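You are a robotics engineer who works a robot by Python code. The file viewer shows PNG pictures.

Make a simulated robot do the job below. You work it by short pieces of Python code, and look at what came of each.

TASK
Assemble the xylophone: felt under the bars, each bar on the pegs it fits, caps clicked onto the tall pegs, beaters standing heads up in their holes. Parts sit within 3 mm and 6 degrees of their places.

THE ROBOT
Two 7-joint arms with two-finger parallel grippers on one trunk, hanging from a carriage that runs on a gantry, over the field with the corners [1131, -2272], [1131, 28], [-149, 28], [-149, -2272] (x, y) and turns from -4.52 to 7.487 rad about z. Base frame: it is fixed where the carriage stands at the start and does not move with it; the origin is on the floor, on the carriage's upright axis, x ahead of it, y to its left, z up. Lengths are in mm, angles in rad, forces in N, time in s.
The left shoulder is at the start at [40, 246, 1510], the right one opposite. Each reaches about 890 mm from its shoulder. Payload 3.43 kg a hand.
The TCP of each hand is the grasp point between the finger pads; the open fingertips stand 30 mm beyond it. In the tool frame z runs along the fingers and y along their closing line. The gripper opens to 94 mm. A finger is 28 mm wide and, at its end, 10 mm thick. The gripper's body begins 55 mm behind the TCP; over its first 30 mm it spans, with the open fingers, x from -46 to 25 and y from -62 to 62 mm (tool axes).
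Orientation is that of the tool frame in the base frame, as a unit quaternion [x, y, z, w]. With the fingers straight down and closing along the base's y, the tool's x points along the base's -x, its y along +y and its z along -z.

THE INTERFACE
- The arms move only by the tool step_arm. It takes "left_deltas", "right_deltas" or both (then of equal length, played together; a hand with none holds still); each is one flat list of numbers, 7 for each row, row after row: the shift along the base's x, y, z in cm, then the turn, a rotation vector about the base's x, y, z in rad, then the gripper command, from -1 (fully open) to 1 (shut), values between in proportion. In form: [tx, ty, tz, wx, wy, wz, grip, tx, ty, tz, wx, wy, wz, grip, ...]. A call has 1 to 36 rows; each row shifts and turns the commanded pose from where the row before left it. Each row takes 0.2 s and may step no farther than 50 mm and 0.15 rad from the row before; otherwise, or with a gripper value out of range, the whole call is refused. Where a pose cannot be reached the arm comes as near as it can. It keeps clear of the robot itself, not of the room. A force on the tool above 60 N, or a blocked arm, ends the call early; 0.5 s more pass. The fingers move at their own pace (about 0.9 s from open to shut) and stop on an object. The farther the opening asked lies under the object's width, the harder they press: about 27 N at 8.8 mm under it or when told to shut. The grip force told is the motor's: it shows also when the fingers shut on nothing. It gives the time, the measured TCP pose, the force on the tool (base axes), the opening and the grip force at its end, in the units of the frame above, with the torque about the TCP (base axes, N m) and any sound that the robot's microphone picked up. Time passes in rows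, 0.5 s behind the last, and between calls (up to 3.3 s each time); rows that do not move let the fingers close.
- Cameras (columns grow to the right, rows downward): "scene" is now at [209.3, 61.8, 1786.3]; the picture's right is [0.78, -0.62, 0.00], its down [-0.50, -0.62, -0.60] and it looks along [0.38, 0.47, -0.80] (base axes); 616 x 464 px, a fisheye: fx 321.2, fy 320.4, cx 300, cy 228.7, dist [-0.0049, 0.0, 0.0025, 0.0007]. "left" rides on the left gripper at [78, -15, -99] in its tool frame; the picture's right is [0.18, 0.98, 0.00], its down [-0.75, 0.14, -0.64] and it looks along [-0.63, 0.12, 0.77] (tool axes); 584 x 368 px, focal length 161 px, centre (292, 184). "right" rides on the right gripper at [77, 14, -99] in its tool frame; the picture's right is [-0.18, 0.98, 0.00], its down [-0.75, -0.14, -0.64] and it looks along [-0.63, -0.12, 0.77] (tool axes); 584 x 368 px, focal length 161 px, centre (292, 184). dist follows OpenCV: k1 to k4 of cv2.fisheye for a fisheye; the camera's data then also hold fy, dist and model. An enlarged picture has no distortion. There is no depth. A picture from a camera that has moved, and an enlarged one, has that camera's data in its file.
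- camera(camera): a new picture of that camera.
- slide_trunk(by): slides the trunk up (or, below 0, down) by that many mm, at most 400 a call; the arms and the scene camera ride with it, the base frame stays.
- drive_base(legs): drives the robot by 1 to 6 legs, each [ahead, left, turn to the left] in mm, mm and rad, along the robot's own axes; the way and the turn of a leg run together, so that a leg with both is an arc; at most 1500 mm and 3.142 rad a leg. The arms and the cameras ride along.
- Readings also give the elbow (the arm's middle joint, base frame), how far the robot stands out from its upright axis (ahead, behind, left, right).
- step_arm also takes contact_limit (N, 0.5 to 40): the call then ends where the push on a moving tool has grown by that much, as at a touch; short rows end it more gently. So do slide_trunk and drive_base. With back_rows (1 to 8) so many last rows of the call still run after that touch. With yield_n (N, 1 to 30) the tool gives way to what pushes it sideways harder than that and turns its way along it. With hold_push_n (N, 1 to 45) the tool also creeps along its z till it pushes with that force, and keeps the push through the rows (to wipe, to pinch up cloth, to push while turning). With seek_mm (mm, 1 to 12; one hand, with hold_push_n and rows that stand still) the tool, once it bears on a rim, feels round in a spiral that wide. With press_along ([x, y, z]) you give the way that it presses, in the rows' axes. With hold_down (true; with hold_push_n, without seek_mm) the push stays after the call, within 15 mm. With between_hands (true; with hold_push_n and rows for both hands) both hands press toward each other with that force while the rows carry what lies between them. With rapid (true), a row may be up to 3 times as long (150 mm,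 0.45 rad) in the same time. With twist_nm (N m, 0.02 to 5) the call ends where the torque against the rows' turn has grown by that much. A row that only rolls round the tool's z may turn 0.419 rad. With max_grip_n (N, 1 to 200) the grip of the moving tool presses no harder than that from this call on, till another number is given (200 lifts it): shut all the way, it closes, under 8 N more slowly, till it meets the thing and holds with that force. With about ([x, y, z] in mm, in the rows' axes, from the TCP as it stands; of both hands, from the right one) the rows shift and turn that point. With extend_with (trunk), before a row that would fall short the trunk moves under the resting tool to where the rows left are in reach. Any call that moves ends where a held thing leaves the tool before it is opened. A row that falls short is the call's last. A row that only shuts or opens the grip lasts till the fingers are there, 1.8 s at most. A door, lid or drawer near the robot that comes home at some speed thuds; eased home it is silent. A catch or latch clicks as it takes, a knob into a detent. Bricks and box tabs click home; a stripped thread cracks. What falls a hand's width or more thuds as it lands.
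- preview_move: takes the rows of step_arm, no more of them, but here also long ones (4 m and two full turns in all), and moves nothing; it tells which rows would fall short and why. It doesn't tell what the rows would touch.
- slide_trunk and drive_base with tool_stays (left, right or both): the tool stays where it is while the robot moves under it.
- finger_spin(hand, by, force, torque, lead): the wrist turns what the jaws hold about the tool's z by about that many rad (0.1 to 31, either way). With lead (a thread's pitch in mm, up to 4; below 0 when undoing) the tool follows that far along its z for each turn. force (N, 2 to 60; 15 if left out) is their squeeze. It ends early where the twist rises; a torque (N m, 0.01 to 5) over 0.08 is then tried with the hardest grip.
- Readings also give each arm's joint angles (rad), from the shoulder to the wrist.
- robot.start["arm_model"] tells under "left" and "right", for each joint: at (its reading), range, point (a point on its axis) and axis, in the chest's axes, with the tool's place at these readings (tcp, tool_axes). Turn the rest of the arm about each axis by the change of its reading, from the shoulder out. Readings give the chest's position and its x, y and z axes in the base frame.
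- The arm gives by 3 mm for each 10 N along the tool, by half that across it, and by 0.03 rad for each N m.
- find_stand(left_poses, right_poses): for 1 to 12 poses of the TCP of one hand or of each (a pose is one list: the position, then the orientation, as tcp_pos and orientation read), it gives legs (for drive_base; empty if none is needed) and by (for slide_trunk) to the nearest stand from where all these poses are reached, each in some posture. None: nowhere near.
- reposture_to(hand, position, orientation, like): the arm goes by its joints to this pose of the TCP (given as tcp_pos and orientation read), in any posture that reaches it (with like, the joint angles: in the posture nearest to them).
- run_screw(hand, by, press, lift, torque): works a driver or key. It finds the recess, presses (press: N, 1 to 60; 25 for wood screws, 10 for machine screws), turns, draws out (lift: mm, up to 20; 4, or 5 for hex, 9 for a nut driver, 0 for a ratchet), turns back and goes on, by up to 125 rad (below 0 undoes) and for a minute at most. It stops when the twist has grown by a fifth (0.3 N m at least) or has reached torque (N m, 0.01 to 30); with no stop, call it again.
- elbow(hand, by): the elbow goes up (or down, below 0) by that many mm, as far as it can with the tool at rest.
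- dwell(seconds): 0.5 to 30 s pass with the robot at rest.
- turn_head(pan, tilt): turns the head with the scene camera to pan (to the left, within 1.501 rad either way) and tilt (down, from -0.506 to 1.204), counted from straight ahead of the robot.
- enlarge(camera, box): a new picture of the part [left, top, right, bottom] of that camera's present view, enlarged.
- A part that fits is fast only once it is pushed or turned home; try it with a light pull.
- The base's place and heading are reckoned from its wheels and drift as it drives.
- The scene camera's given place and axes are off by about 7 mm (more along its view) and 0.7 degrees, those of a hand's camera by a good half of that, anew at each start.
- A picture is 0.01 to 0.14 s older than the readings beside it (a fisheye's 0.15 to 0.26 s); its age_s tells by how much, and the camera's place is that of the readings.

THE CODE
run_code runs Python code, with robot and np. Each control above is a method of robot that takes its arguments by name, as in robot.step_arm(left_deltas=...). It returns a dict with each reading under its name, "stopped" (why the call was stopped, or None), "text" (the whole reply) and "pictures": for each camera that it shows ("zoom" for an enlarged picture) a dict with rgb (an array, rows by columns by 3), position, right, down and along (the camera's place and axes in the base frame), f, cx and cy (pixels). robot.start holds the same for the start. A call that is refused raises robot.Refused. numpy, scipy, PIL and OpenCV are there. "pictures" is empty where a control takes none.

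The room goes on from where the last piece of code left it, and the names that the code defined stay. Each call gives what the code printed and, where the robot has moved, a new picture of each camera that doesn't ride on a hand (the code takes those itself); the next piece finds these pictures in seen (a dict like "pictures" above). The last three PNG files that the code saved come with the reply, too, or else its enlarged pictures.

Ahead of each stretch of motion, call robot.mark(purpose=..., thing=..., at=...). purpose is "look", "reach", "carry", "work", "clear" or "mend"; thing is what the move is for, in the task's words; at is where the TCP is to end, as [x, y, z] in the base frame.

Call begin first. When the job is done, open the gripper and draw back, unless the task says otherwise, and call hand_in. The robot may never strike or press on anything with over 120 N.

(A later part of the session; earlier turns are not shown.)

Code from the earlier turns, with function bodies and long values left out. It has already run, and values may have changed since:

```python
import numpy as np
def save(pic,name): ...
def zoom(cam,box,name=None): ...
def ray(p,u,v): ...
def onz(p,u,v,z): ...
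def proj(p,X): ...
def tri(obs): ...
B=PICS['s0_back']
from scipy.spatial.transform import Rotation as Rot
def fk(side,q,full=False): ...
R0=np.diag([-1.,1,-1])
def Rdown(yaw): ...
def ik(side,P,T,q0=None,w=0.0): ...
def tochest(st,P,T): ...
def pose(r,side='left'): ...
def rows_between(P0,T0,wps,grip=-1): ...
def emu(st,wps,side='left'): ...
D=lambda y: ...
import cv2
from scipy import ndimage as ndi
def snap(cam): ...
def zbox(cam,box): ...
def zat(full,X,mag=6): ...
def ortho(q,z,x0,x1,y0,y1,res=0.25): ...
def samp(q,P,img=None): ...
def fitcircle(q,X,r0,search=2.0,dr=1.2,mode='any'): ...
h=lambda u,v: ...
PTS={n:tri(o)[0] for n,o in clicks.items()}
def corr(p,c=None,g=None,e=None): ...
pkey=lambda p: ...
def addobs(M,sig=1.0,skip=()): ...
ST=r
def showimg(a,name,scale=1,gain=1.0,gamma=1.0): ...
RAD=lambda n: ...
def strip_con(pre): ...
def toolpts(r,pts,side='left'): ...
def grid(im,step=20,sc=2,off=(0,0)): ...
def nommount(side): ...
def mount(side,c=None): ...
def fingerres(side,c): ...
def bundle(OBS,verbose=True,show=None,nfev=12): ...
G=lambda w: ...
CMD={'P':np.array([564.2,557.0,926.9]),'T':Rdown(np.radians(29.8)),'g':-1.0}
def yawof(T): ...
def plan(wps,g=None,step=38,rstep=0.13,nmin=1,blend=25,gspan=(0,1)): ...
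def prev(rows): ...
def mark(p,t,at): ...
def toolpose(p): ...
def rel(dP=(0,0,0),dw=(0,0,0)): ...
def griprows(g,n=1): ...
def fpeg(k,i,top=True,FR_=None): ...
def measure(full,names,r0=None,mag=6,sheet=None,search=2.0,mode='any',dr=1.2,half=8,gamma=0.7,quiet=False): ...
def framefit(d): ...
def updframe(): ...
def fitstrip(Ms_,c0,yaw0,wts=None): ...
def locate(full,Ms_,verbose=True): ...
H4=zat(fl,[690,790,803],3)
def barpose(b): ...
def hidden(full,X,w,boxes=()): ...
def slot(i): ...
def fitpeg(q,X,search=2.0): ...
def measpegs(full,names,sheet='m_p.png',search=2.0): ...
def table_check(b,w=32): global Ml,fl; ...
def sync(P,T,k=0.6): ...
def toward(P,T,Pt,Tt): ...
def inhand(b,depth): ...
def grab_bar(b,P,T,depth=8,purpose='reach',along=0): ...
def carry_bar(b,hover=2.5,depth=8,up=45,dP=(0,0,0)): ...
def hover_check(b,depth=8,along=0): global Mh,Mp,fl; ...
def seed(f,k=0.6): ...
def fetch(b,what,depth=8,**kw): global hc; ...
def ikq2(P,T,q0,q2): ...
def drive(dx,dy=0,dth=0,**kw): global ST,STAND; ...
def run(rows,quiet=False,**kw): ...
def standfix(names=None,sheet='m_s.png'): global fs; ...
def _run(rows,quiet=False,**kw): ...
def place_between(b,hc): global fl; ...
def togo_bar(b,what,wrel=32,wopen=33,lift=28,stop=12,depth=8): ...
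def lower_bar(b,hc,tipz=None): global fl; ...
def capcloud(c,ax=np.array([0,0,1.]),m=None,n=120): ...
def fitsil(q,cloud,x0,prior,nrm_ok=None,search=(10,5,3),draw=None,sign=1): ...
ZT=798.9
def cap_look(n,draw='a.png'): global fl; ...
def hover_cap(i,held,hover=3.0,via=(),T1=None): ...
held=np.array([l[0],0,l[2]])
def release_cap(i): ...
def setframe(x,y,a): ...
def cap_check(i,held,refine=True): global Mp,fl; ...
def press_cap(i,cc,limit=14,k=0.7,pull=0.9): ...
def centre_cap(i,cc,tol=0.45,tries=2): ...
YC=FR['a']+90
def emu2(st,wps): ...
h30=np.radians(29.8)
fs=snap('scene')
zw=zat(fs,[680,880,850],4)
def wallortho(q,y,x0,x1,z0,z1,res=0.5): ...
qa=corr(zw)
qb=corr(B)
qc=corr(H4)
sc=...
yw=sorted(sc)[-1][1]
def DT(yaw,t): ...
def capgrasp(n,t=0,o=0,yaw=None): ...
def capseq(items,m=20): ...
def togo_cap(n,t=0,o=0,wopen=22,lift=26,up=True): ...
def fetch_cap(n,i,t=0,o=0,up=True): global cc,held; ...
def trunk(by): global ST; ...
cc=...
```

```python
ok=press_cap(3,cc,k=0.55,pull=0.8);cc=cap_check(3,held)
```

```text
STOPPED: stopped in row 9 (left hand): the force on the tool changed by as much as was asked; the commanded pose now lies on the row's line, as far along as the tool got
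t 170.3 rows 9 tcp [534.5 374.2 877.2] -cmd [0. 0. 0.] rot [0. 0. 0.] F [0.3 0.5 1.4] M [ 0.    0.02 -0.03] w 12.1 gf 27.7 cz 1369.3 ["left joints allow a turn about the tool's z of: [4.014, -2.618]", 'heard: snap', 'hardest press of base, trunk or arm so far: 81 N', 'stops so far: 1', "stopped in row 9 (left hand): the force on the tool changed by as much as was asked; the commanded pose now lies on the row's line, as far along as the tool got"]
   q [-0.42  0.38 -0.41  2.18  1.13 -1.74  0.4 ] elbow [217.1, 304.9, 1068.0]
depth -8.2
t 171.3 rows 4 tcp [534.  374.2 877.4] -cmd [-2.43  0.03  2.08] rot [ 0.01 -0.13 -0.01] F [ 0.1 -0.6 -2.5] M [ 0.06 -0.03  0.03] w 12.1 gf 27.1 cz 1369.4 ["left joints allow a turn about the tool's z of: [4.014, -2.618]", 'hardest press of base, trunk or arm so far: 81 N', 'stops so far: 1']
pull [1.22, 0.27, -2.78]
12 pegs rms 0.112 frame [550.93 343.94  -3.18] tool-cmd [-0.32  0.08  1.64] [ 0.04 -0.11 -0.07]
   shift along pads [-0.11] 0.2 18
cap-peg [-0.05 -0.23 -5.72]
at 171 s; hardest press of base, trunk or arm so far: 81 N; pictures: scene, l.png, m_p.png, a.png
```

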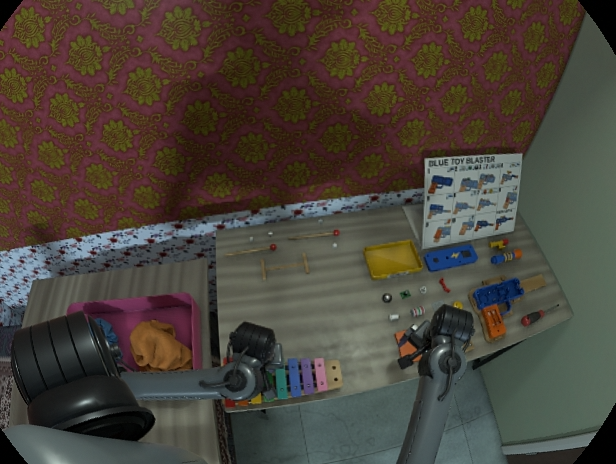

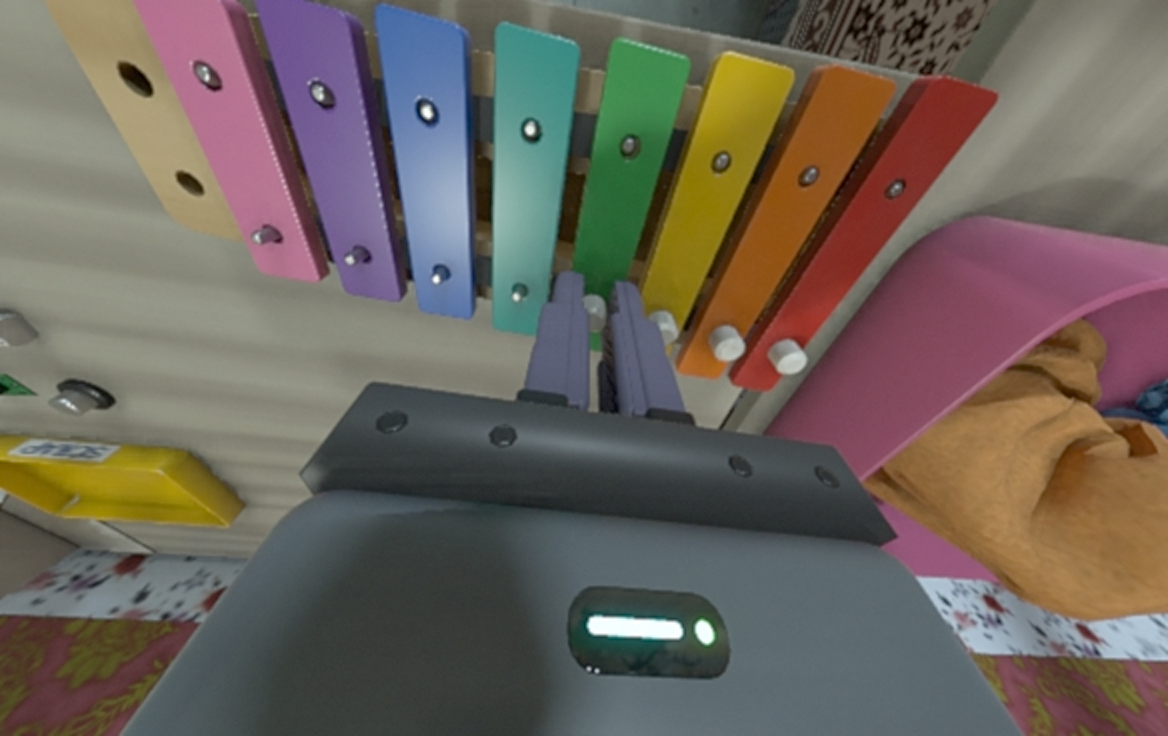

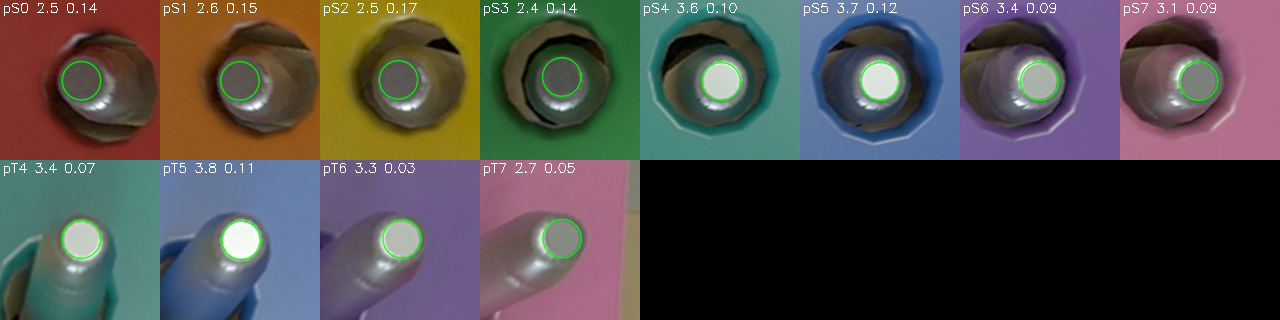

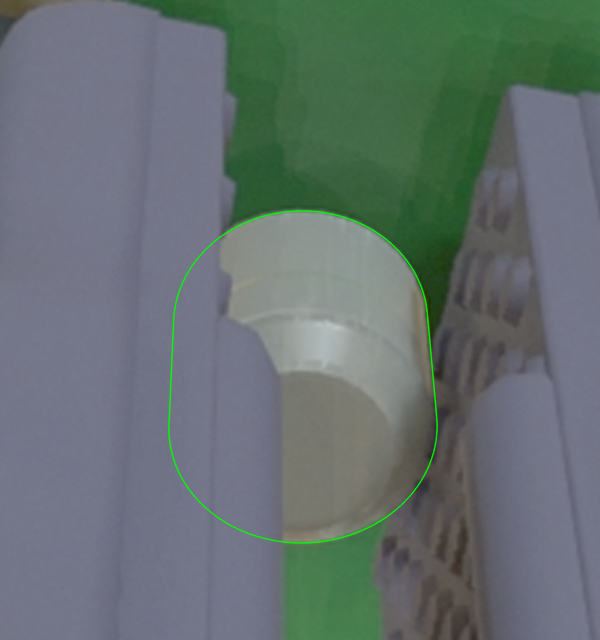

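```python
def centre_cap(i,cc,tries=2):
    for t in range(tries):
        c,P,T=cc;e=fpeg('T',i)-c
        if t>0 and np.linalg.norm(e[:2])<1.0:break
        off=P-CMD['P'];sync(P,T,0.5);d=np.r_[e[:2]*(1 if t==0 else .55)+(0.5*off[:2] if t==0 else 0),min(0,e[2]+0.4)]
        mark('carry','cap',CMD['P']+d);r=run([list(d/10)+[0,0,0,1]],contact_limit=4,quiet=True)
        cc=cap_check(i,held)
        if r['stopped']:break
    return cc
sync(cc[1],cc[2],1.0);release_cap(3)
fetch_cap('capD',4,t=6)
if cc:cc=centre_cap(4,cc)
```

```text
t 172.1 rows 1 tcp [534.  374.2 877.4] -cmd [-2.11 -0.05  1.14] rot [-0.02 -0.02  0.06] F [0.3 0.4 0.1] M [ 0.   -0.01  0.01] w 22.4 gf 0.1 cz 1369.4 ["left joints allow a turn about the tool's z of: [4.014, -2.618]", 'hardest press of base, trunk or arm so far: 81 N', 'stops so far: 1']
t 175.6 rows 14 tcp [527.5 807.5 833.2] -cmd [-1.27  0.18  1.63] rot [-0.16  0.16  0.14] F [0.7 0.3 0.6] M [-0.04 -0.04  0.  ] w 22.4 gf 0.0 cz 1369.8 ["left joints allow a turn about the tool's z of: [5.934, -5.061]", 'hardest press of base, trunk or arm so far: 81 N', 'stops so far: 1']
   q [ 0.52  0.3   0.71  0.85  0.57 -1.29 -0.32] elbow [458.0, 451.3, 1105.9]
   tool-cmd [0.15 0.08 0.21] cap [ 1.3   1.1  -0.29] 0.1 110 cap bottom in tool [-0.51 -1.19 33.39]
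   off [ 1.25  1.11 -0.49]
t 176.3 rows 1 tcp [527.5 807.6 833.3] -cmd [-1.27  0.28  1.73] rot [-0.16  0.16  0.14] F [-0.5  0.5 -0.3] M [-0.01  0.02 -0.02] w 12.0 gf 26.3 cz 1369.8 ["left joints allow a turn about the tool's z of: [5.934, -5.061]", 'hardest press of base, trunk or arm so far: 81 N', 'stops so far: 1']
t 179.8 rows 15 tcp [567.1 368.  887.6] -cmd [-1.71 -0.19  1.33] rot [-0.24  0.24  0.15] F [0.5 0.  0.2] M [0.   0.01 0.03] w 11.9 gf 27.0 cz 1369.4 ["left joints allow a turn about the tool's z of: [4.712, -2.269]", 'hardest press of base, trunk or arm so far: 81 N', 'stops so far: 1']
   q [-0.29  0.52 -0.61  2.18  0.99 -1.72  0.77] elbow [232.5, 364.6, 1076.7]
11 pegs rms 0.092 frame [551.02 344.23  -3.25] tool-cmd [ 0.17 -0.01  0.26] [-0.21  0.17  0.04]
   shift along pads [0.44] 0.26 19
cap-peg [-0.08 -0.84  2.7 ]
t 180.3 rows 1 tcp [567.1 368.6 885.6] -cmd [-1.96 -0.42  1.51] rot [-0.05  0.23  0.13] F [-0.9  0.6  0.3] M [0.02 0.   0.  ] w 11.9 gf 27.4 cz 1369.4 ["left joints allow a turn about the tool's z of: [4.712, -2.443]", 'hardest press of base, trunk or arm so far: 81 N', 'stops so far: 1']
11 pegs rms 0.105 frame [550.81 343.93  -3.11] tool-cmd [-0.15  0.17  0.32] [-0.04  0.11  0.12]
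   shift along pads [0.45] 0.35 19
cap-peg [0.1  0.45 0.6 ]
at 180 s; hardest press of base, trunk or arm so far: 81 N; pictures: scene, l.png, m_p.png, a.png
```

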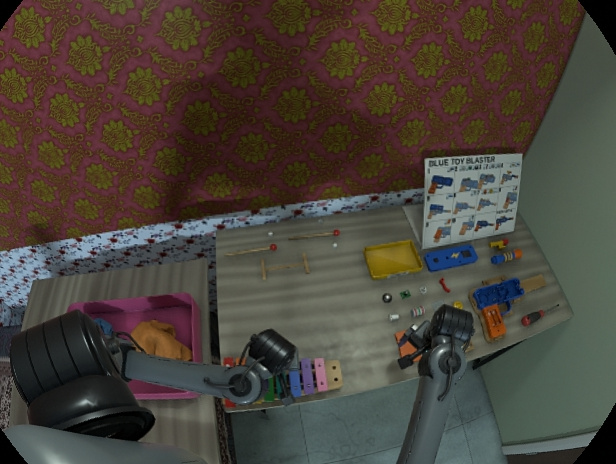

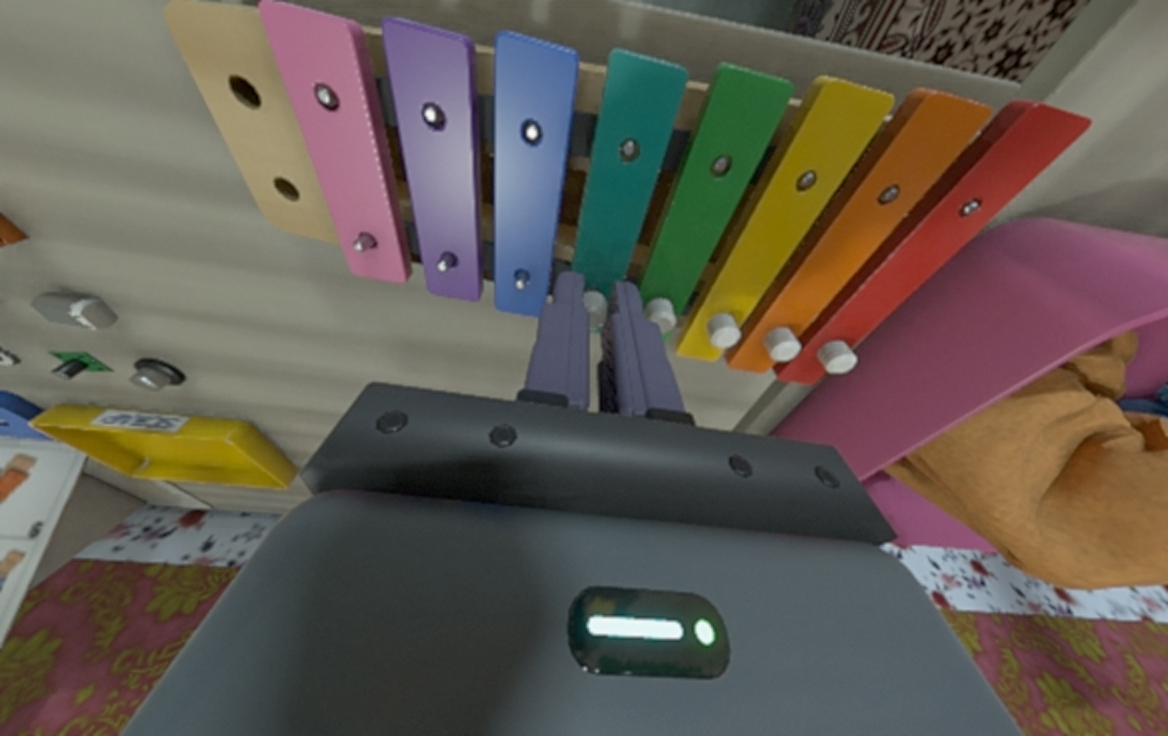

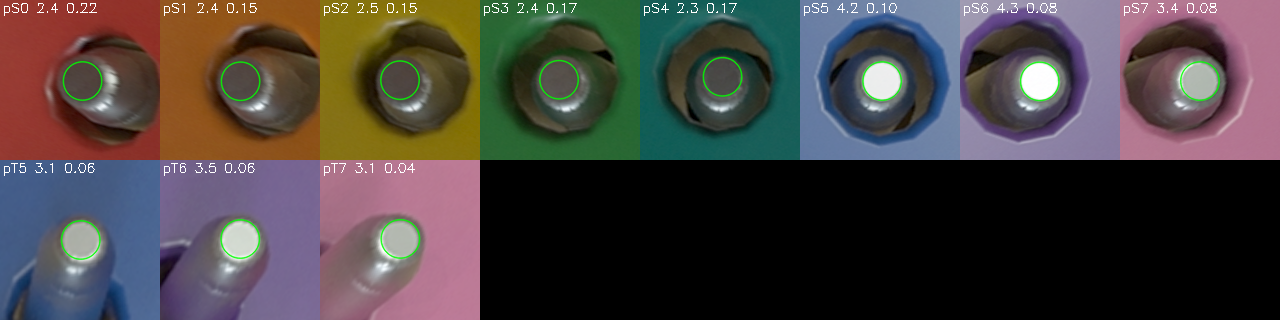

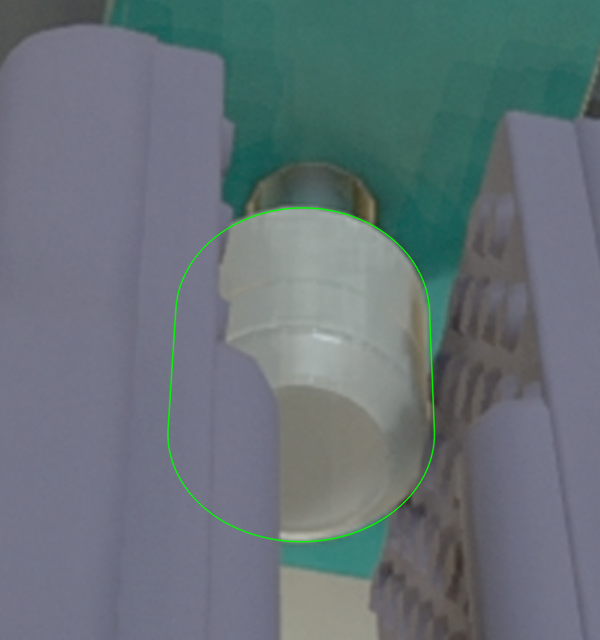

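```python
ok=press_cap(4,cc,k=0.55,pull=0.8);cc=cap_check(4,held)
```

```text
STOPPED: stopped in row 9 (left hand): the force on the tool changed by as much as was asked; the commanded pose now lies on the row's line, as far along as the tool got
t 182.7 rows 10 tcp [565.7 367.5 879.9] -cmd [0. 0. 0.] rot [0. 0. 0.] F [0.6 1.  1.5] M [ 0.   -0.02  0.02] w 11.9 gf 27.5 cz 1369.3 ["left joints allow a turn about the tool's z of: [4.712, -2.443]", 'heard: snap', 'hardest press of base, trunk or arm so far: 81 N', 'stops so far: 1', "stopped in row 9 (left hand): the force on the tool changed by as much as was asked; the commanded pose now lies on the row's line, as far along as the tool got"]
   q [-0.3   0.49 -0.6   2.16  1.   -1.7   0.73] elbow [231.9, 350.4, 1071.2]
depth -7.4
t 183.7 rows 4 tcp [565.7 367.5 879.9] -cmd [-3.15 -1.44  2.68] rot [-0.01  0.12  0.01] F [ 0.2  0.7 -3.4] M [ 0.03 -0.01  0.01] w 11.9 gf 27.3 cz 1369.4 ["left joints allow a turn about the tool's z of: [4.712, -2.443]", 'hardest press of base, trunk or arm so far: 81 N', 'stops so far: 1']
pull [0.91, 0.76, -3.34]
11 pegs rms 0.079 frame [550.75 344.    -3.09] tool-cmd [-0.19 -0.47  0.82] [0.03 0.01 0.06]
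   shift along pads [0.41] 0.36 19
cap-peg [-0.08 -0.29 -5.78]
at 184 s; hardest press of base, trunk or arm so far: 81 N; pictures: scene, l.png, m_p.png, a.png
```

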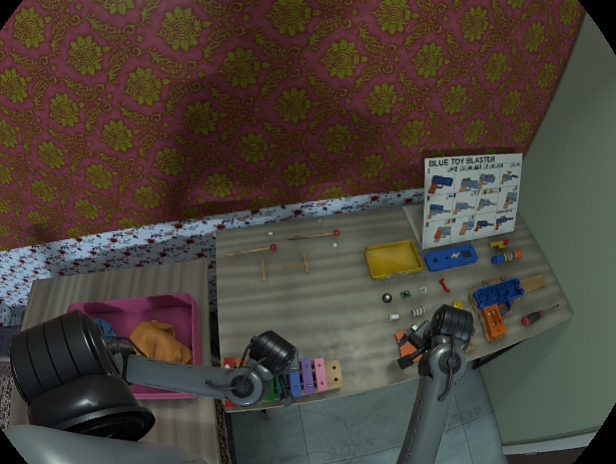

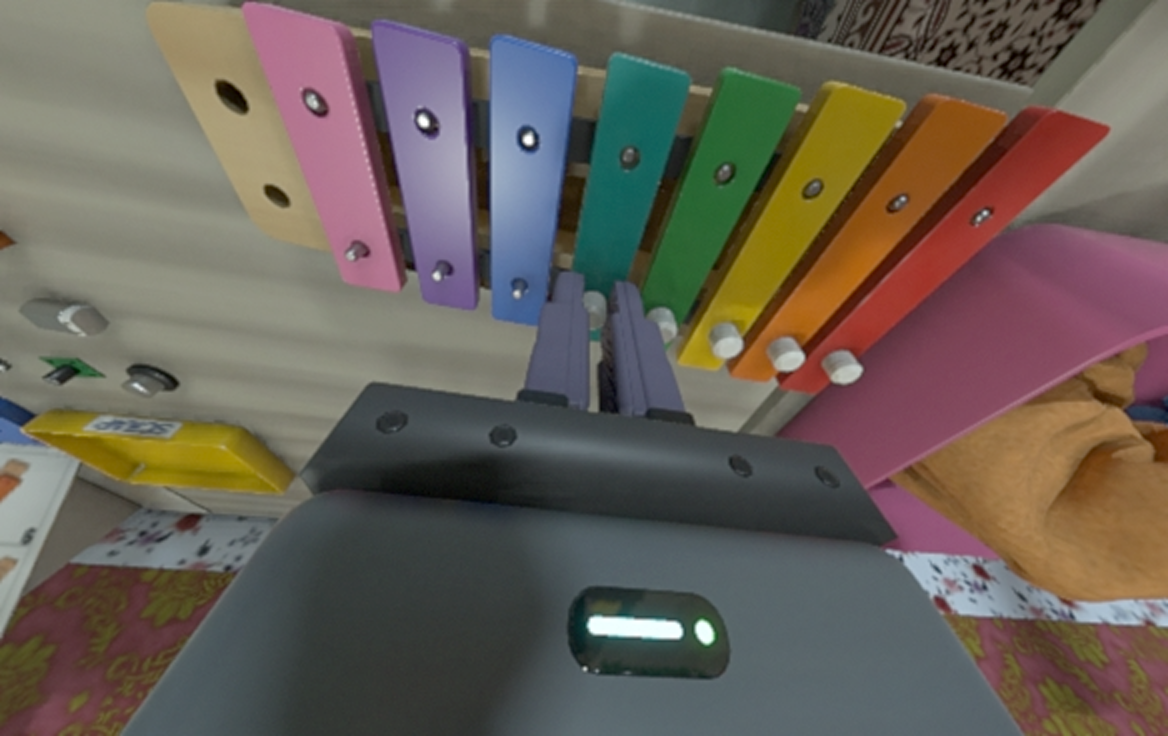

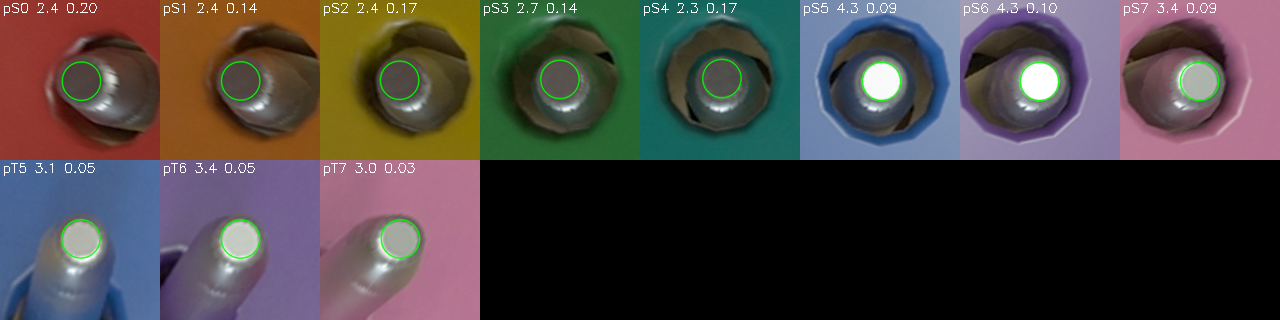

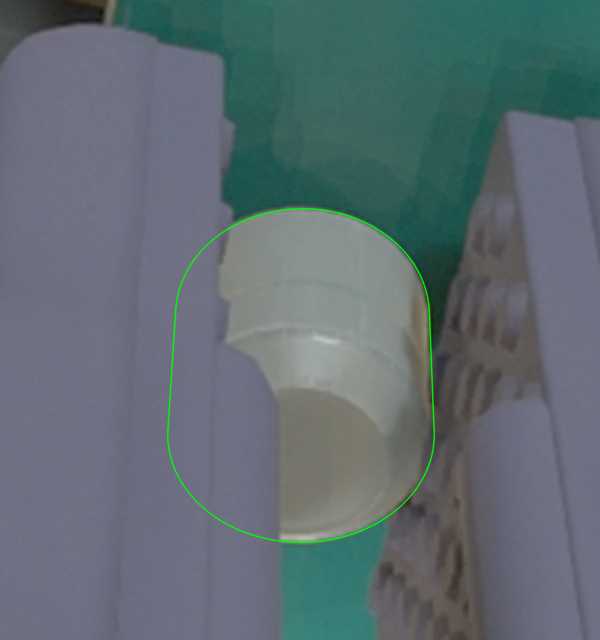

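```python
for n in('capE','capF','capG'):PTS[n]=PTS[n]+[1.2,0.9,0]
sync(cc[1],cc[2],1.0);release_cap(4)
fetch_cap('capE',5,t=7)
if cc:cc=centre_cap(5,cc)
```

```text
t 184.6 rows 1 tcp [566.4 368.6 879.2] -cmd [-2.26  0.13  1.86] rot [-0.03  0.12 -0.04] F [ 0.3  0.1 -0.1] M [ 0.03 -0.01  0.  ] w 21.8 gf 0.0 cz 1369.4 ["left joints allow a turn about the tool's z of: [4.712, -2.443]", 'hardest press of base, trunk or arm so far: 81 N', 'stops so far: 1']
t 188.0 rows 15 tcp [592.5 815.2 832.5] -cmd [-0.23 -0.14  0.76] rot [-0.02  0.04 -0.27] F [ 0.  -0.7 -0.4] M [-0.02 -0.05  0.01] w 21.8 gf 0.1 cz 1369.4 ["left joints allow a turn about the tool's z of: [4.538, -3.665]", 'hardest press of base, trunk or arm so far: 81 N', 'stops so far: 1']
   q [ 0.64  0.33  0.61  0.65  0.48 -1.19 -0.14] elbow [483.0, 471.9, 1131.4]
   tool-cmd [-0.01  0.38  0.58] cap [ 0.1   0.   -0.25] 0.13 120 cap bottom in tool [ 1.1  -0.17 33.78]
   off [ 0.15 -0.28 -0.82]
t 188.7 rows 1 tcp [591.  815.6 834. ] -cmd [-1.73  0.26  2.26] rot [-0.02  0.04 -0.27] F [0.6 0.5 0.3] M [ 0.   -0.01  0.01] w 12.0 gf 26.9 cz 1369.4 ["left joints allow a turn about the tool's z of: [4.538, -3.665]", 'hardest press of base, trunk or arm so far: 81 N', 'stops so far: 1']
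t 192.2 rows 15 tcp [598.5 365.1 888.1] -cmd [-2.99 -0.57  1.32] rot [-0.1   0.12 -0.26] F [-0.1  0.1 -0.7] M [0.01 0.   0.  ] w 11.9 gf 26.8 cz 1371.1 ["left joints allow a turn about the tool's z of: [4.887, -2.269]", 'hardest press of base, trunk or arm so far: 81 N', 'stops so far: 1']
   q [-0.15  0.53 -0.72  2.12  1.01 -1.76  0.82] elbow [266.2, 379.0, 1068.0]
9 pegs rms 0.094 frame [550.76 344.08  -3.03] tool-cmd [-0.5   0.09  0.92] [-0.09  0.04 -0.13]
   shift along pads [0.8] 0.25 19
cap-peg [-0.55 -0.89  3.32]
t 192.8 rows 1 tcp [598.8 366.  885.1] -cmd [-2.74 -0.65  0.78] rot [-0.05  0.09 -0.04] F [-0.5  0.9  0.3] M [-0.02  0.01  0.  ] w 11.9 gf 26.9 cz 1371.1 ["left joints allow a turn about the tool's z of: [4.887, -2.269]", 'hardest press of base, trunk or arm so far: 81 N', 'stops so far: 1']
9 pegs rms 0.1 frame [550.56 344.4   -3.11] tool-cmd [-0.47 -0.02  0.09] [-0.03  0.07 -0.12]
   shift along pads [0.8] 0.3 19
cap-peg [-0.34 -0.27  0.03]
at 193 s; hardest press of base, trunk or arm so far: 81 N; pictures: scene, l.png, m_p.png, a.png
```

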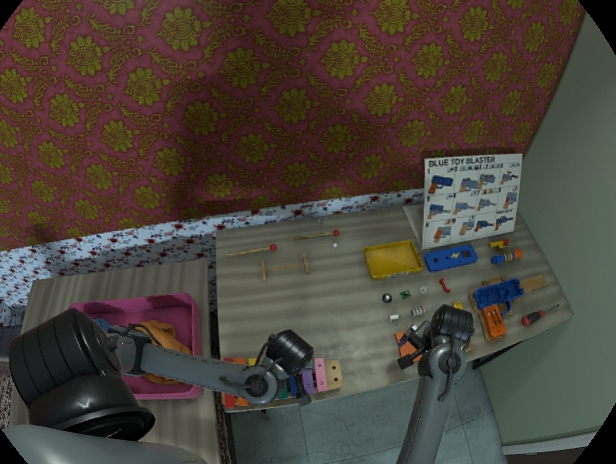

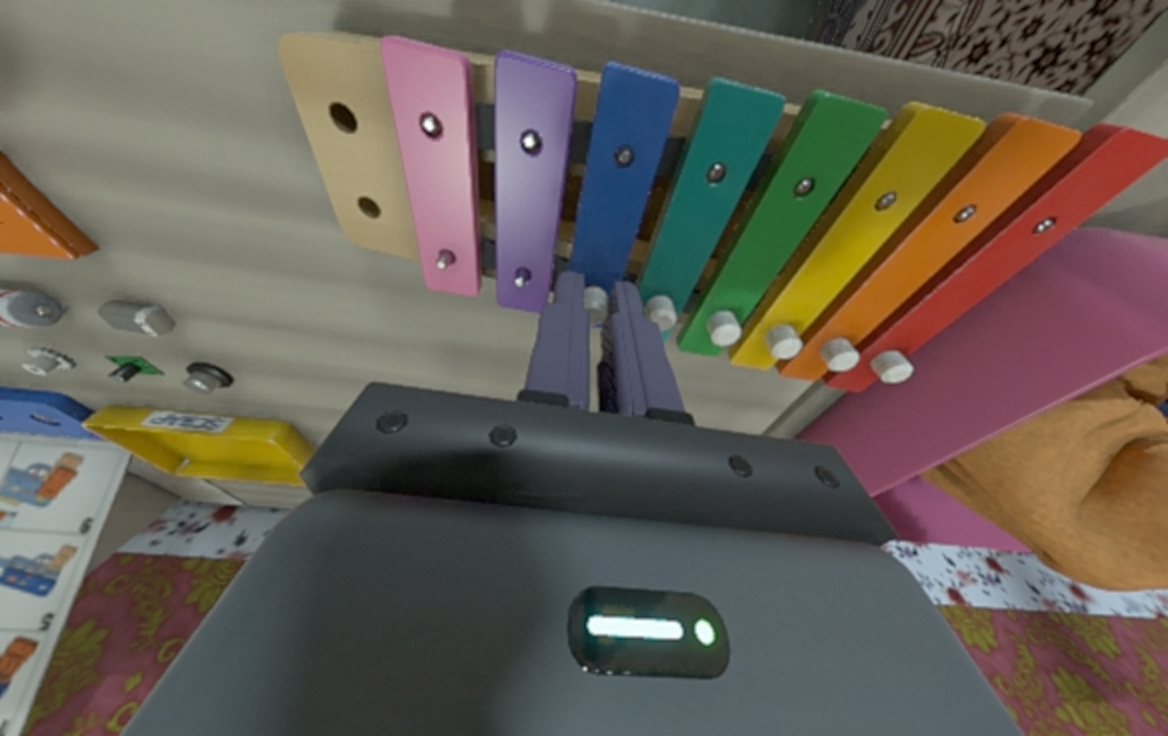

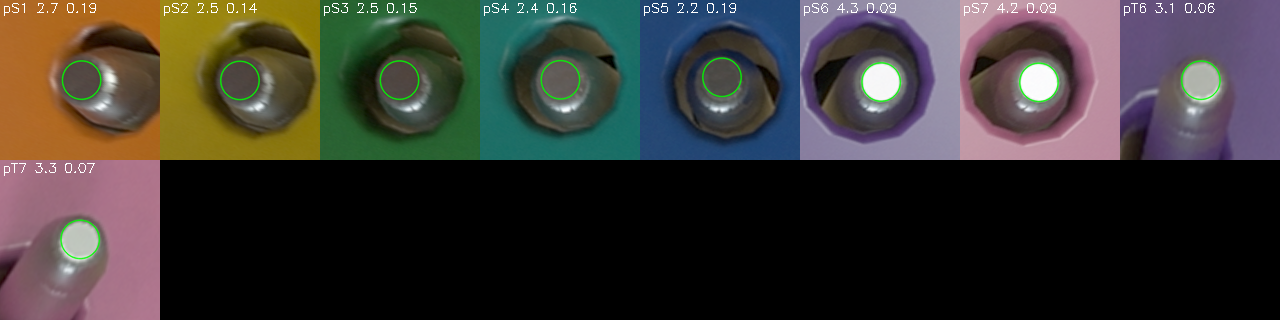

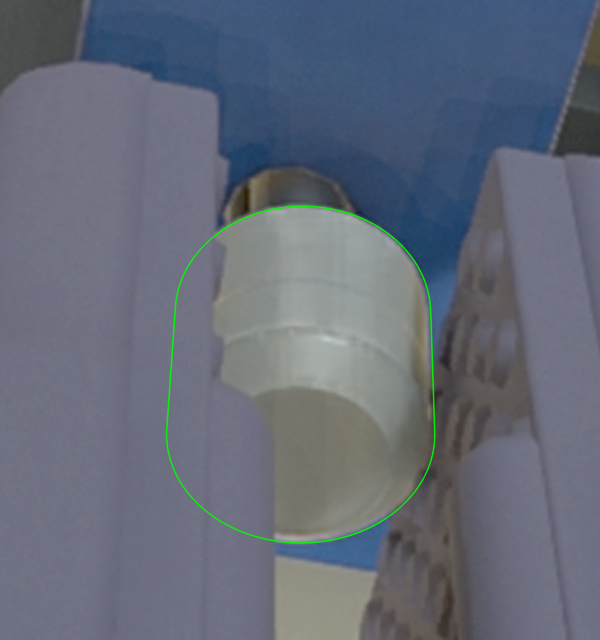

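```python
cc=(cc[0]+[0,0.35,-0.4],cc[1],cc[2]);ok=press_cap(5,cc,k=0.55,pull=0.8);cc=cap_check(5,held)
```

```text
STOPPED: stopped in row 9 (left hand): the force on the tool changed by as much as was asked; the commanded pose now lies on the row's line, as far along as the tool got
t 195.1 rows 9 tcp [599.6 366.6 880.1] -cmd [0. 0. 0.] rot [0. 0. 0.] F [-0.4 -0.4  0.1] M [ 0.01 -0.02  0.02] w 11.9 gf 27.3 cz 1371.0 ["left joints allow a turn about the tool's z of: [4.887, -2.269]", 'heard: snap', 'hardest press of base, trunk or arm so far: 81 N', 'stops so far: 1', "stopped in row 9 (left hand): the force on the tool changed by as much as was asked; the commanded pose now lies on the row's line, as far along as the tool got"]
   q [-0.17  0.5  -0.7   2.09  1.02 -1.73  0.78] elbow [265.0, 371.5, 1065.2]
depth -8.4
t 196.1 rows 4 tcp [599.5 367.  880.1] -cmd [-1.75  0.41  2.9 ] rot [ 0.06 -0.06  0.07] F [-0.1 -0.5 -2.8] M [-0.03 -0.06  0.02] w 11.9 gf 27.4 cz 1371.1 ["left joints allow a turn about the tool's z of: [4.887, -2.269]", 'hardest press of base, trunk or arm so far: 81 N', 'stops so far: 1']
pull [-0.16, -0.89, -2.95]
9 pegs rms 0.079 frame [550.38 344.31  -2.95] tool-cmd [-0.06  0.16  1.38] [-0.07 -0.04  0.07]
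   shift along pads [0.85] 0.14 19
cap-peg [ 0.06 -0.29 -5.8 ]
at 196 s; hardest press of base, trunk or arm so far: 81 N; pictures: scene, l.png, m_p.png, a.png
```

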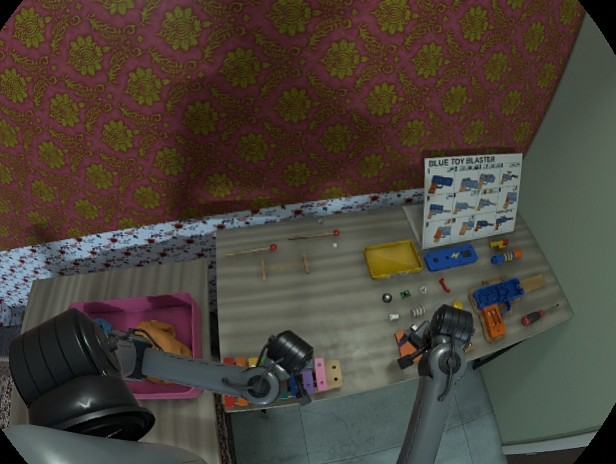

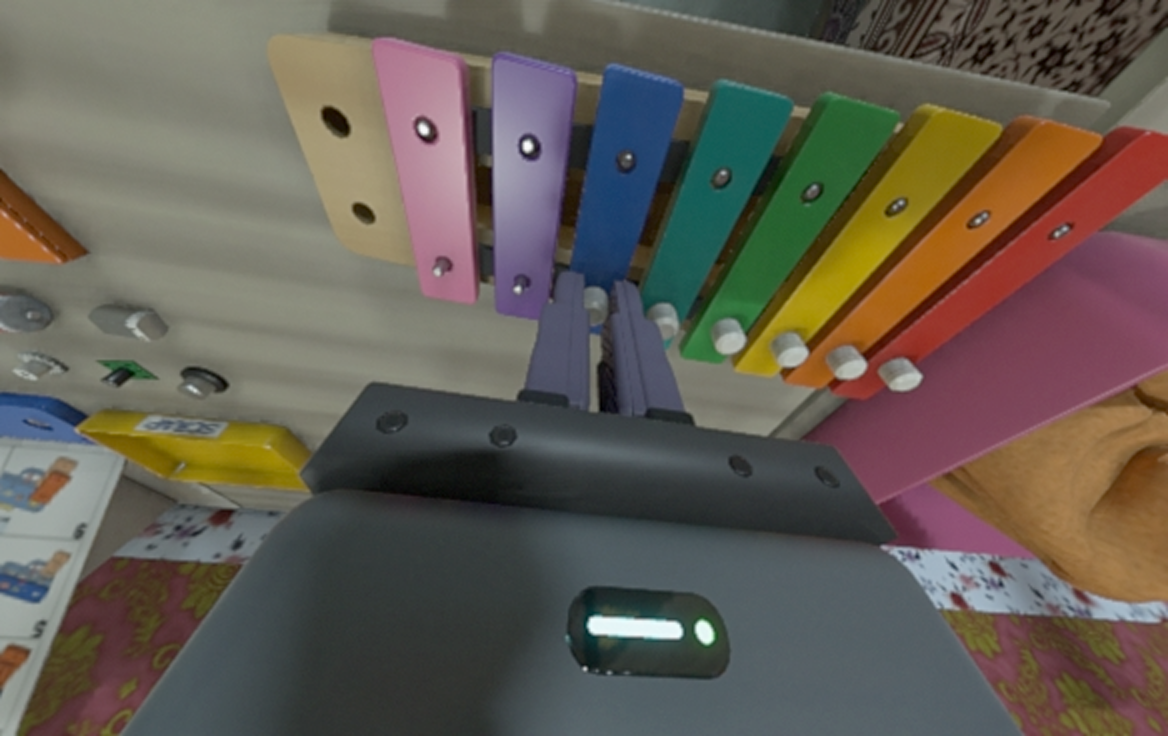

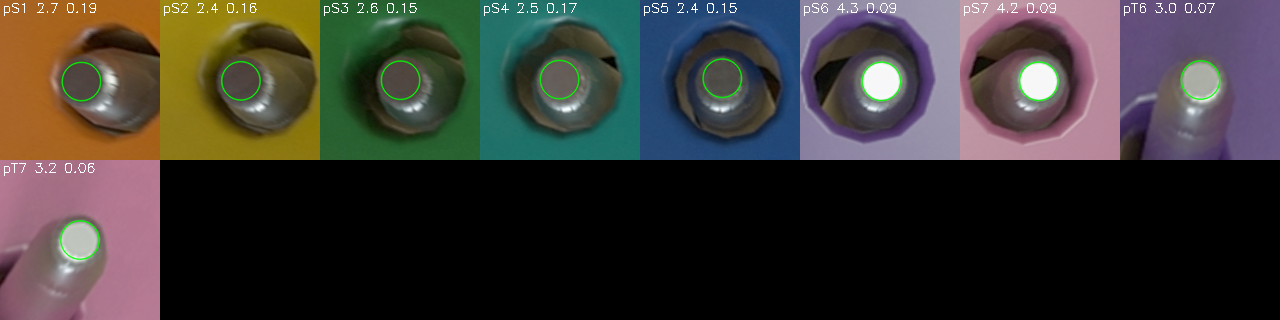

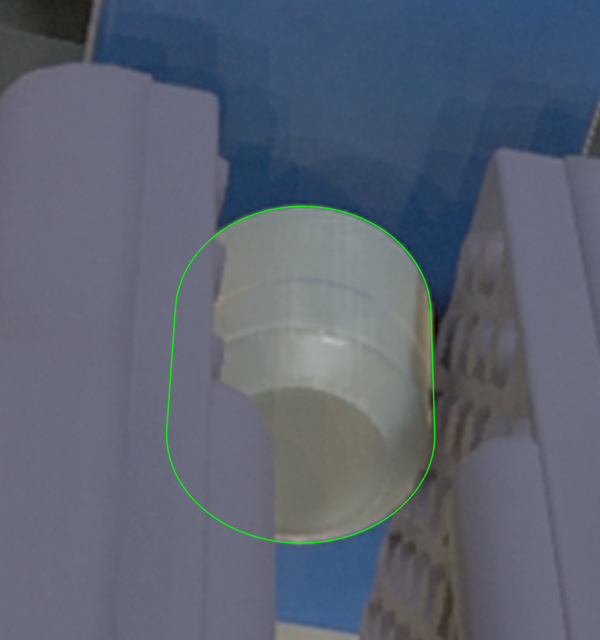

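```python
fs=snap('scene');zq=zat(fs,[620,780,803],5);qz=corr(zq)
im=ortho(qz,803,420,840,735,860,0.3333);showimg(im,'s.png',gamma=0.8)
BT={1:dict(tail=np.array([648,787.5,802.9]),head=np.array([806,784,808.9])),2:dict(tail=np.array([438.5,759,802.9]),head=np.array([596,761,808.9]))}
def bgrasp(k,a,s=118,clear=1.2):
    b=BT[k];u=b['head']-b['tail'];u/=np.linalg.norm(u);yaw=np.degrees(np.arctan2(u[1],u[0]));inc=np.degrees(np.arcsin(u[2]))
    T=DT(yaw,-a);g=b['tail']+u*s;P=g-T@[-4,0,26];P[2]=ZT+clear-(T@[-13.7,0,30.2])[2]
    return P,T,T.T@(b['tail']-P),T.T@u
def bplace(hole,psi,tl,ul,dz=0):
    t=90-np.degrees(np.arctan2(-ul[2],-ul[0]));T=DT(psi,t)
    return np.array(hole)+[0,0,dz]-T@tl,T
def mik(st,P,T,q0):
    best=None
    for q in(q0,):
        x,e,mg=ik('left',*tochest(st,P,T),q0=q)
        if best is None or (e<1,mg)>(best[1]<1,best[2]):best=(x,e,mg)
    return best
qnow=np.array(ST['left_joint angles'])
for a in(10,20,30):
    P,T,tl,ul=bgrasp(1,a);P2,T2,_,_=bgrasp(2,a);print('a',a,P,tl,ul,(bplace(PTS['holeF'],60,tl,ul)[1]@ul))
    for bx in(520,590,660):
        st=(bx,25,h30,1370);o=[]
        for PP,TT in((P,T),(P2,T2)):x,e,mg=mik(st,PP,TT,qnow);o.append(f'{-e if e>1 else mg:.2f}')
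        o.append('|')
        for psi in(20,45,70,95):
            w=[mik(st,*bplace(PTS[hn],psi,tl,ul,dz),qnow) for hn,dz in(('holeF',10),('holeN',-25))]
            o.append(f"{psi}:"+'/'.join(f'{-e if e>1 else mg:.2f}' for x,e,mg in w)+f'(q2 {w[1][0][1]:.2f})')
        print('  ',bx,' '.join(o))
```

```text
a 10 [766.46 784.88 832.22] [111.6   -0.    49.45] [-0.98  0.   -0.21] [0. 0. 1.]
   520 -21.27 0.46 | 20:0.33/0.39(q2 0.75) 45:0.24/0.34(q2 0.25) 70:-77.03/0.16(q2 -0.24) 95:-116.49/-116.48(q2 0.52)
   590 0.37 0.44 | 20:0.34/0.43(q2 0.79) 45:0.24/0.35(q2 0.30) 70:0.29/0.25(q2 -0.15) 95:-123.00/-124.87(q2 0.67)
   660 0.55 0.46 | 20:0.27/0.33(q2 0.86) 45:0.18/0.20(q2 0.39) 70:0.19/0.21(q2 -0.07) 95:-125.66/0.00(q2 -0.40)
a 20 [771.02 784.77 833.16] [105.28   0.    70.52] [-0.93 -0.   -0.38] [-0. -0.  1.]
   520 -37.34 0.39 | 20:0.25/0.37(q2 0.79) 45:0.28/0.32(q2 0.28) 70:-53.08/-56.25(q2 0.50) 95:-94.04/-93.56(q2 0.57)
   590 -11.19 0.39 | 20:0.22/0.34(q2 0.88) 45:0.23/0.34(q2 0.35) 70:0.27/0.26(q2 -0.12) 95:-98.17/-99.65(q2 0.71)
   660 0.53 0.42 | 20:0.25/0.32(q2 0.97) 45:0.19/0.20(q2 0.48) 70:0.17/0.19(q2 -0.01) 95:-98.79/-102.04(q2 0.81)
a 30 [775.42 784.68 833.1 ] [95.27 -0.   89.88] [-0.85  0.   -0.53] [0. 0. 1.]
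   520 -55.32 0.36 | 20:0.15/0.26(q2 0.82) 45:0.18/0.21(q2 0.32) 70:-30.15/-32.75(q2 0.56) 95:-72.10/-70.76(q2 0.60)
   590 -28.00 0.35 | 20:0.11/0.22(q2 0.94) 45:0.14/0.28(q2 0.41) 70:0.24/0.24(q2 -0.11) 95:-73.65/-74.45(q2 0.74)
   660 -4.35 0.37 | 20:0.12/0.24(q2 1.03) 45:0.11/0.21(q2 0.54) 70:0.17/0.17(q2 0.03) 95:-71.94/-74.81(q2 0.85)
at 196 s; hardest press of base, trunk or arm so far: 81 N; pictures: s.png
```

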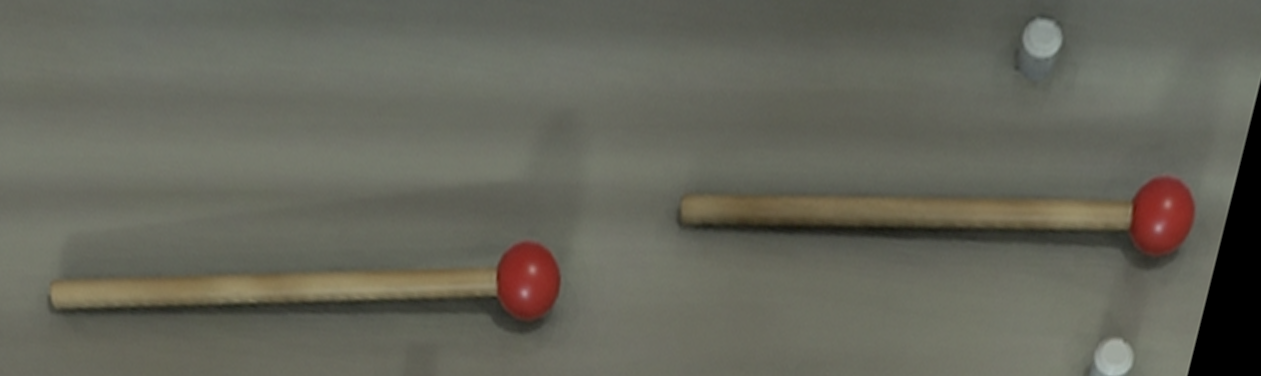

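```python
print(emu2((585,25,h30,1370),capseq([('capG',6,8,0),('capF',7,18,4)],m=35)))
sync(cc[1],cc[2],1.0);release_cap(5)
mark('reach','cap',np.r_[PTS['capG'][:2],831])
r=run(plan([(CMD['P']+[0,0,32],None),([612,470,912],None)],step=42,blend=16))
r=drive(133)
fetch_cap('capG',6,t=8,up=False)
if cc:cc=centre_cap(6,cc)
```

```text
ok
t 197.1 rows 1 tcp [600.2 367.7 878.6] -cmd [-0.99  0.95  0.71] rot [ 0.13 -0.02  0.  ] F [-0.3  0.2  0.5] M [-0.01  0.02  0.  ] w 21.6 gf 0.0 cz 1371.1 ["left joints allow a turn about the tool's z of: [4.887, -2.269]", 'hardest press of base, trunk or arm so far: 81 N', 'stops so far: 1']
t 198.7 rows 6 tcp [610.2 470.1 912.8] -cmd [-1.8  0.1  0.8] rot [-0.03 -0.01  0.  ] F [ 0.3 -0.1 -0.1] M [0.02 0.01 0.  ] w 21.6 gf 0.0 cz 1371.1 ["left joints allow a turn about the tool's z of: [0.524, -2.618]", 'hardest press of base, trunk or arm so far: 81 N', 'stops so far: 1']
   q [-0.12  0.45 -0.38  2.02  1.03 -1.85  0.44] elbow [288.3, 373.4, 1058.7]
['time: 200.3', 'left_tcp_pos: [745.4, 469.9, 912.9]', 'left_orientation: [-0.685, 0.726, 0.041, 0.045]', 'left_wrist_force: [-0.6, 0.1, -0.1]', 'left_wrist_torque: [-0.02, 0.01, -0.01]', 'left_gripper_width: 21.6', 'left_grasp_force: 0.0', 'left_joint angles: [-0.12, 0.445, -0.379, 2.025, 1.033, -1.854, 0.443]', 'left_elbow: [421.6, 375.3, 1060.9]', 'right_tcp_pos: [1031.5, 316.2, 923.7]', 'right_elbow: [844.7, 7.5, 1097.5]', 'robot x, y, heading: [583.4, 25.2, 0.514]', 'stands out: [585.0, 94.0, 457.0, 316.0]', 'chest position: [584.2, 25.2, 1369.0]', 'chest axes: [[0.8691, 0.4947, 0.0003], [-0.4947, 0.8691, -0.0002], [-0.0004, 0.0001, 1.0]]', 'hardest press of base, trunk or arm so far: 81 N', 'stops so far: 1']
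t 202.7 rows 10 tcp [788.9 735.  832.4] -cmd [-1.47  1.03  0.49] rot [-0.04  0.37  0.08] F [ 0.3 -0.2 -0.2] M [-0.04  0.   -0.01] w 21.6 gf 0.1 cz 1369.0 ["left joints allow a turn about the tool's z of: [6.109, -5.061]", 'hardest press of base, trunk or arm so far: 81 N', 'stops so far: 1']
   q [ 0.5   0.15  0.43  0.95  0.63 -1.3  -0.07] elbow [628.2, 405.2, 1092.5]
   tool-cmd [-0.41  0.31  0.39] cap [ 0.13 -0.09  0.44] 0.14 120 cap bottom in tool [ 1.13 -0.72 33.11]
   off [ 0.7  -0.3   0.06]
t 203.4 rows 1 tcp [788.9 735.  832.4] -cmd [-1.47  1.03  0.49] rot [-0.04  0.36  0.24] F [ 0.  -0.2  0.6] M [ 0.01 -0.01  0.  ] w 12.1 gf 26.4 cz 1369.0 ["left joints allow a turn about the tool's z of: [6.109, -5.061]", 'hardest press of base, trunk or arm so far: 81 N', 'stops so far: 1']
t 206.7 rows 14 tcp [631.6 362.2 886.1] -cmd [-2.3   0.06  0.04] rot [-0.04  0.36  0.24] F [0.2 0.2 0.1] M [-0.02  0.02  0.  ] w 12.0 gf 26.8 cz 1368.7 ["left joints allow a turn about the tool's z of: [4.712, -2.443]", 'hardest press of base, trunk or arm so far: 81 N', 'stops so far: 1']
   q [-0.53  0.59 -0.57  2.3   1.07 -1.58  0.72] elbow [304.4, 352.5, 1107.4]
7 pegs rms 0.08 frame [550.41 344.18  -2.82] tool-cmd [-0.1   0.58 -0.28] [-0.17  0.34  0.32]
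   shift along pads [-0.] 0.1 18
cap-peg [-0.31  0.42  2.21]
t 207.3 rows 1 tcp [632.8 361.7 886.5] -cmd [-1.3  -0.6   2.39] rot [0.04 0.19 0.08] F [ 0.4 -0.3  0.4] M [ 0.02  0.01 -0.01] w 12.0 gf 26.8 cz 1368.7 ["left joints allow a turn about the tool's z of: [4.887, -2.443]", 'hardest press of base, trunk or arm so far: 81 N', 'stops so far: 1']
7 pegs rms 0.102 frame [550.49 344.13  -2.85] tool-cmd [-0.05  0.36  0.77] [-0.15  0.13  0.11]
   shift along pads [-0.01] 0.13 18
cap-peg [-0.1   0.42  1.3 ]
at 207 s; hardest press of base, trunk or arm so far: 81 N; pictures: scene, l.png, m_p.png, a.png
```

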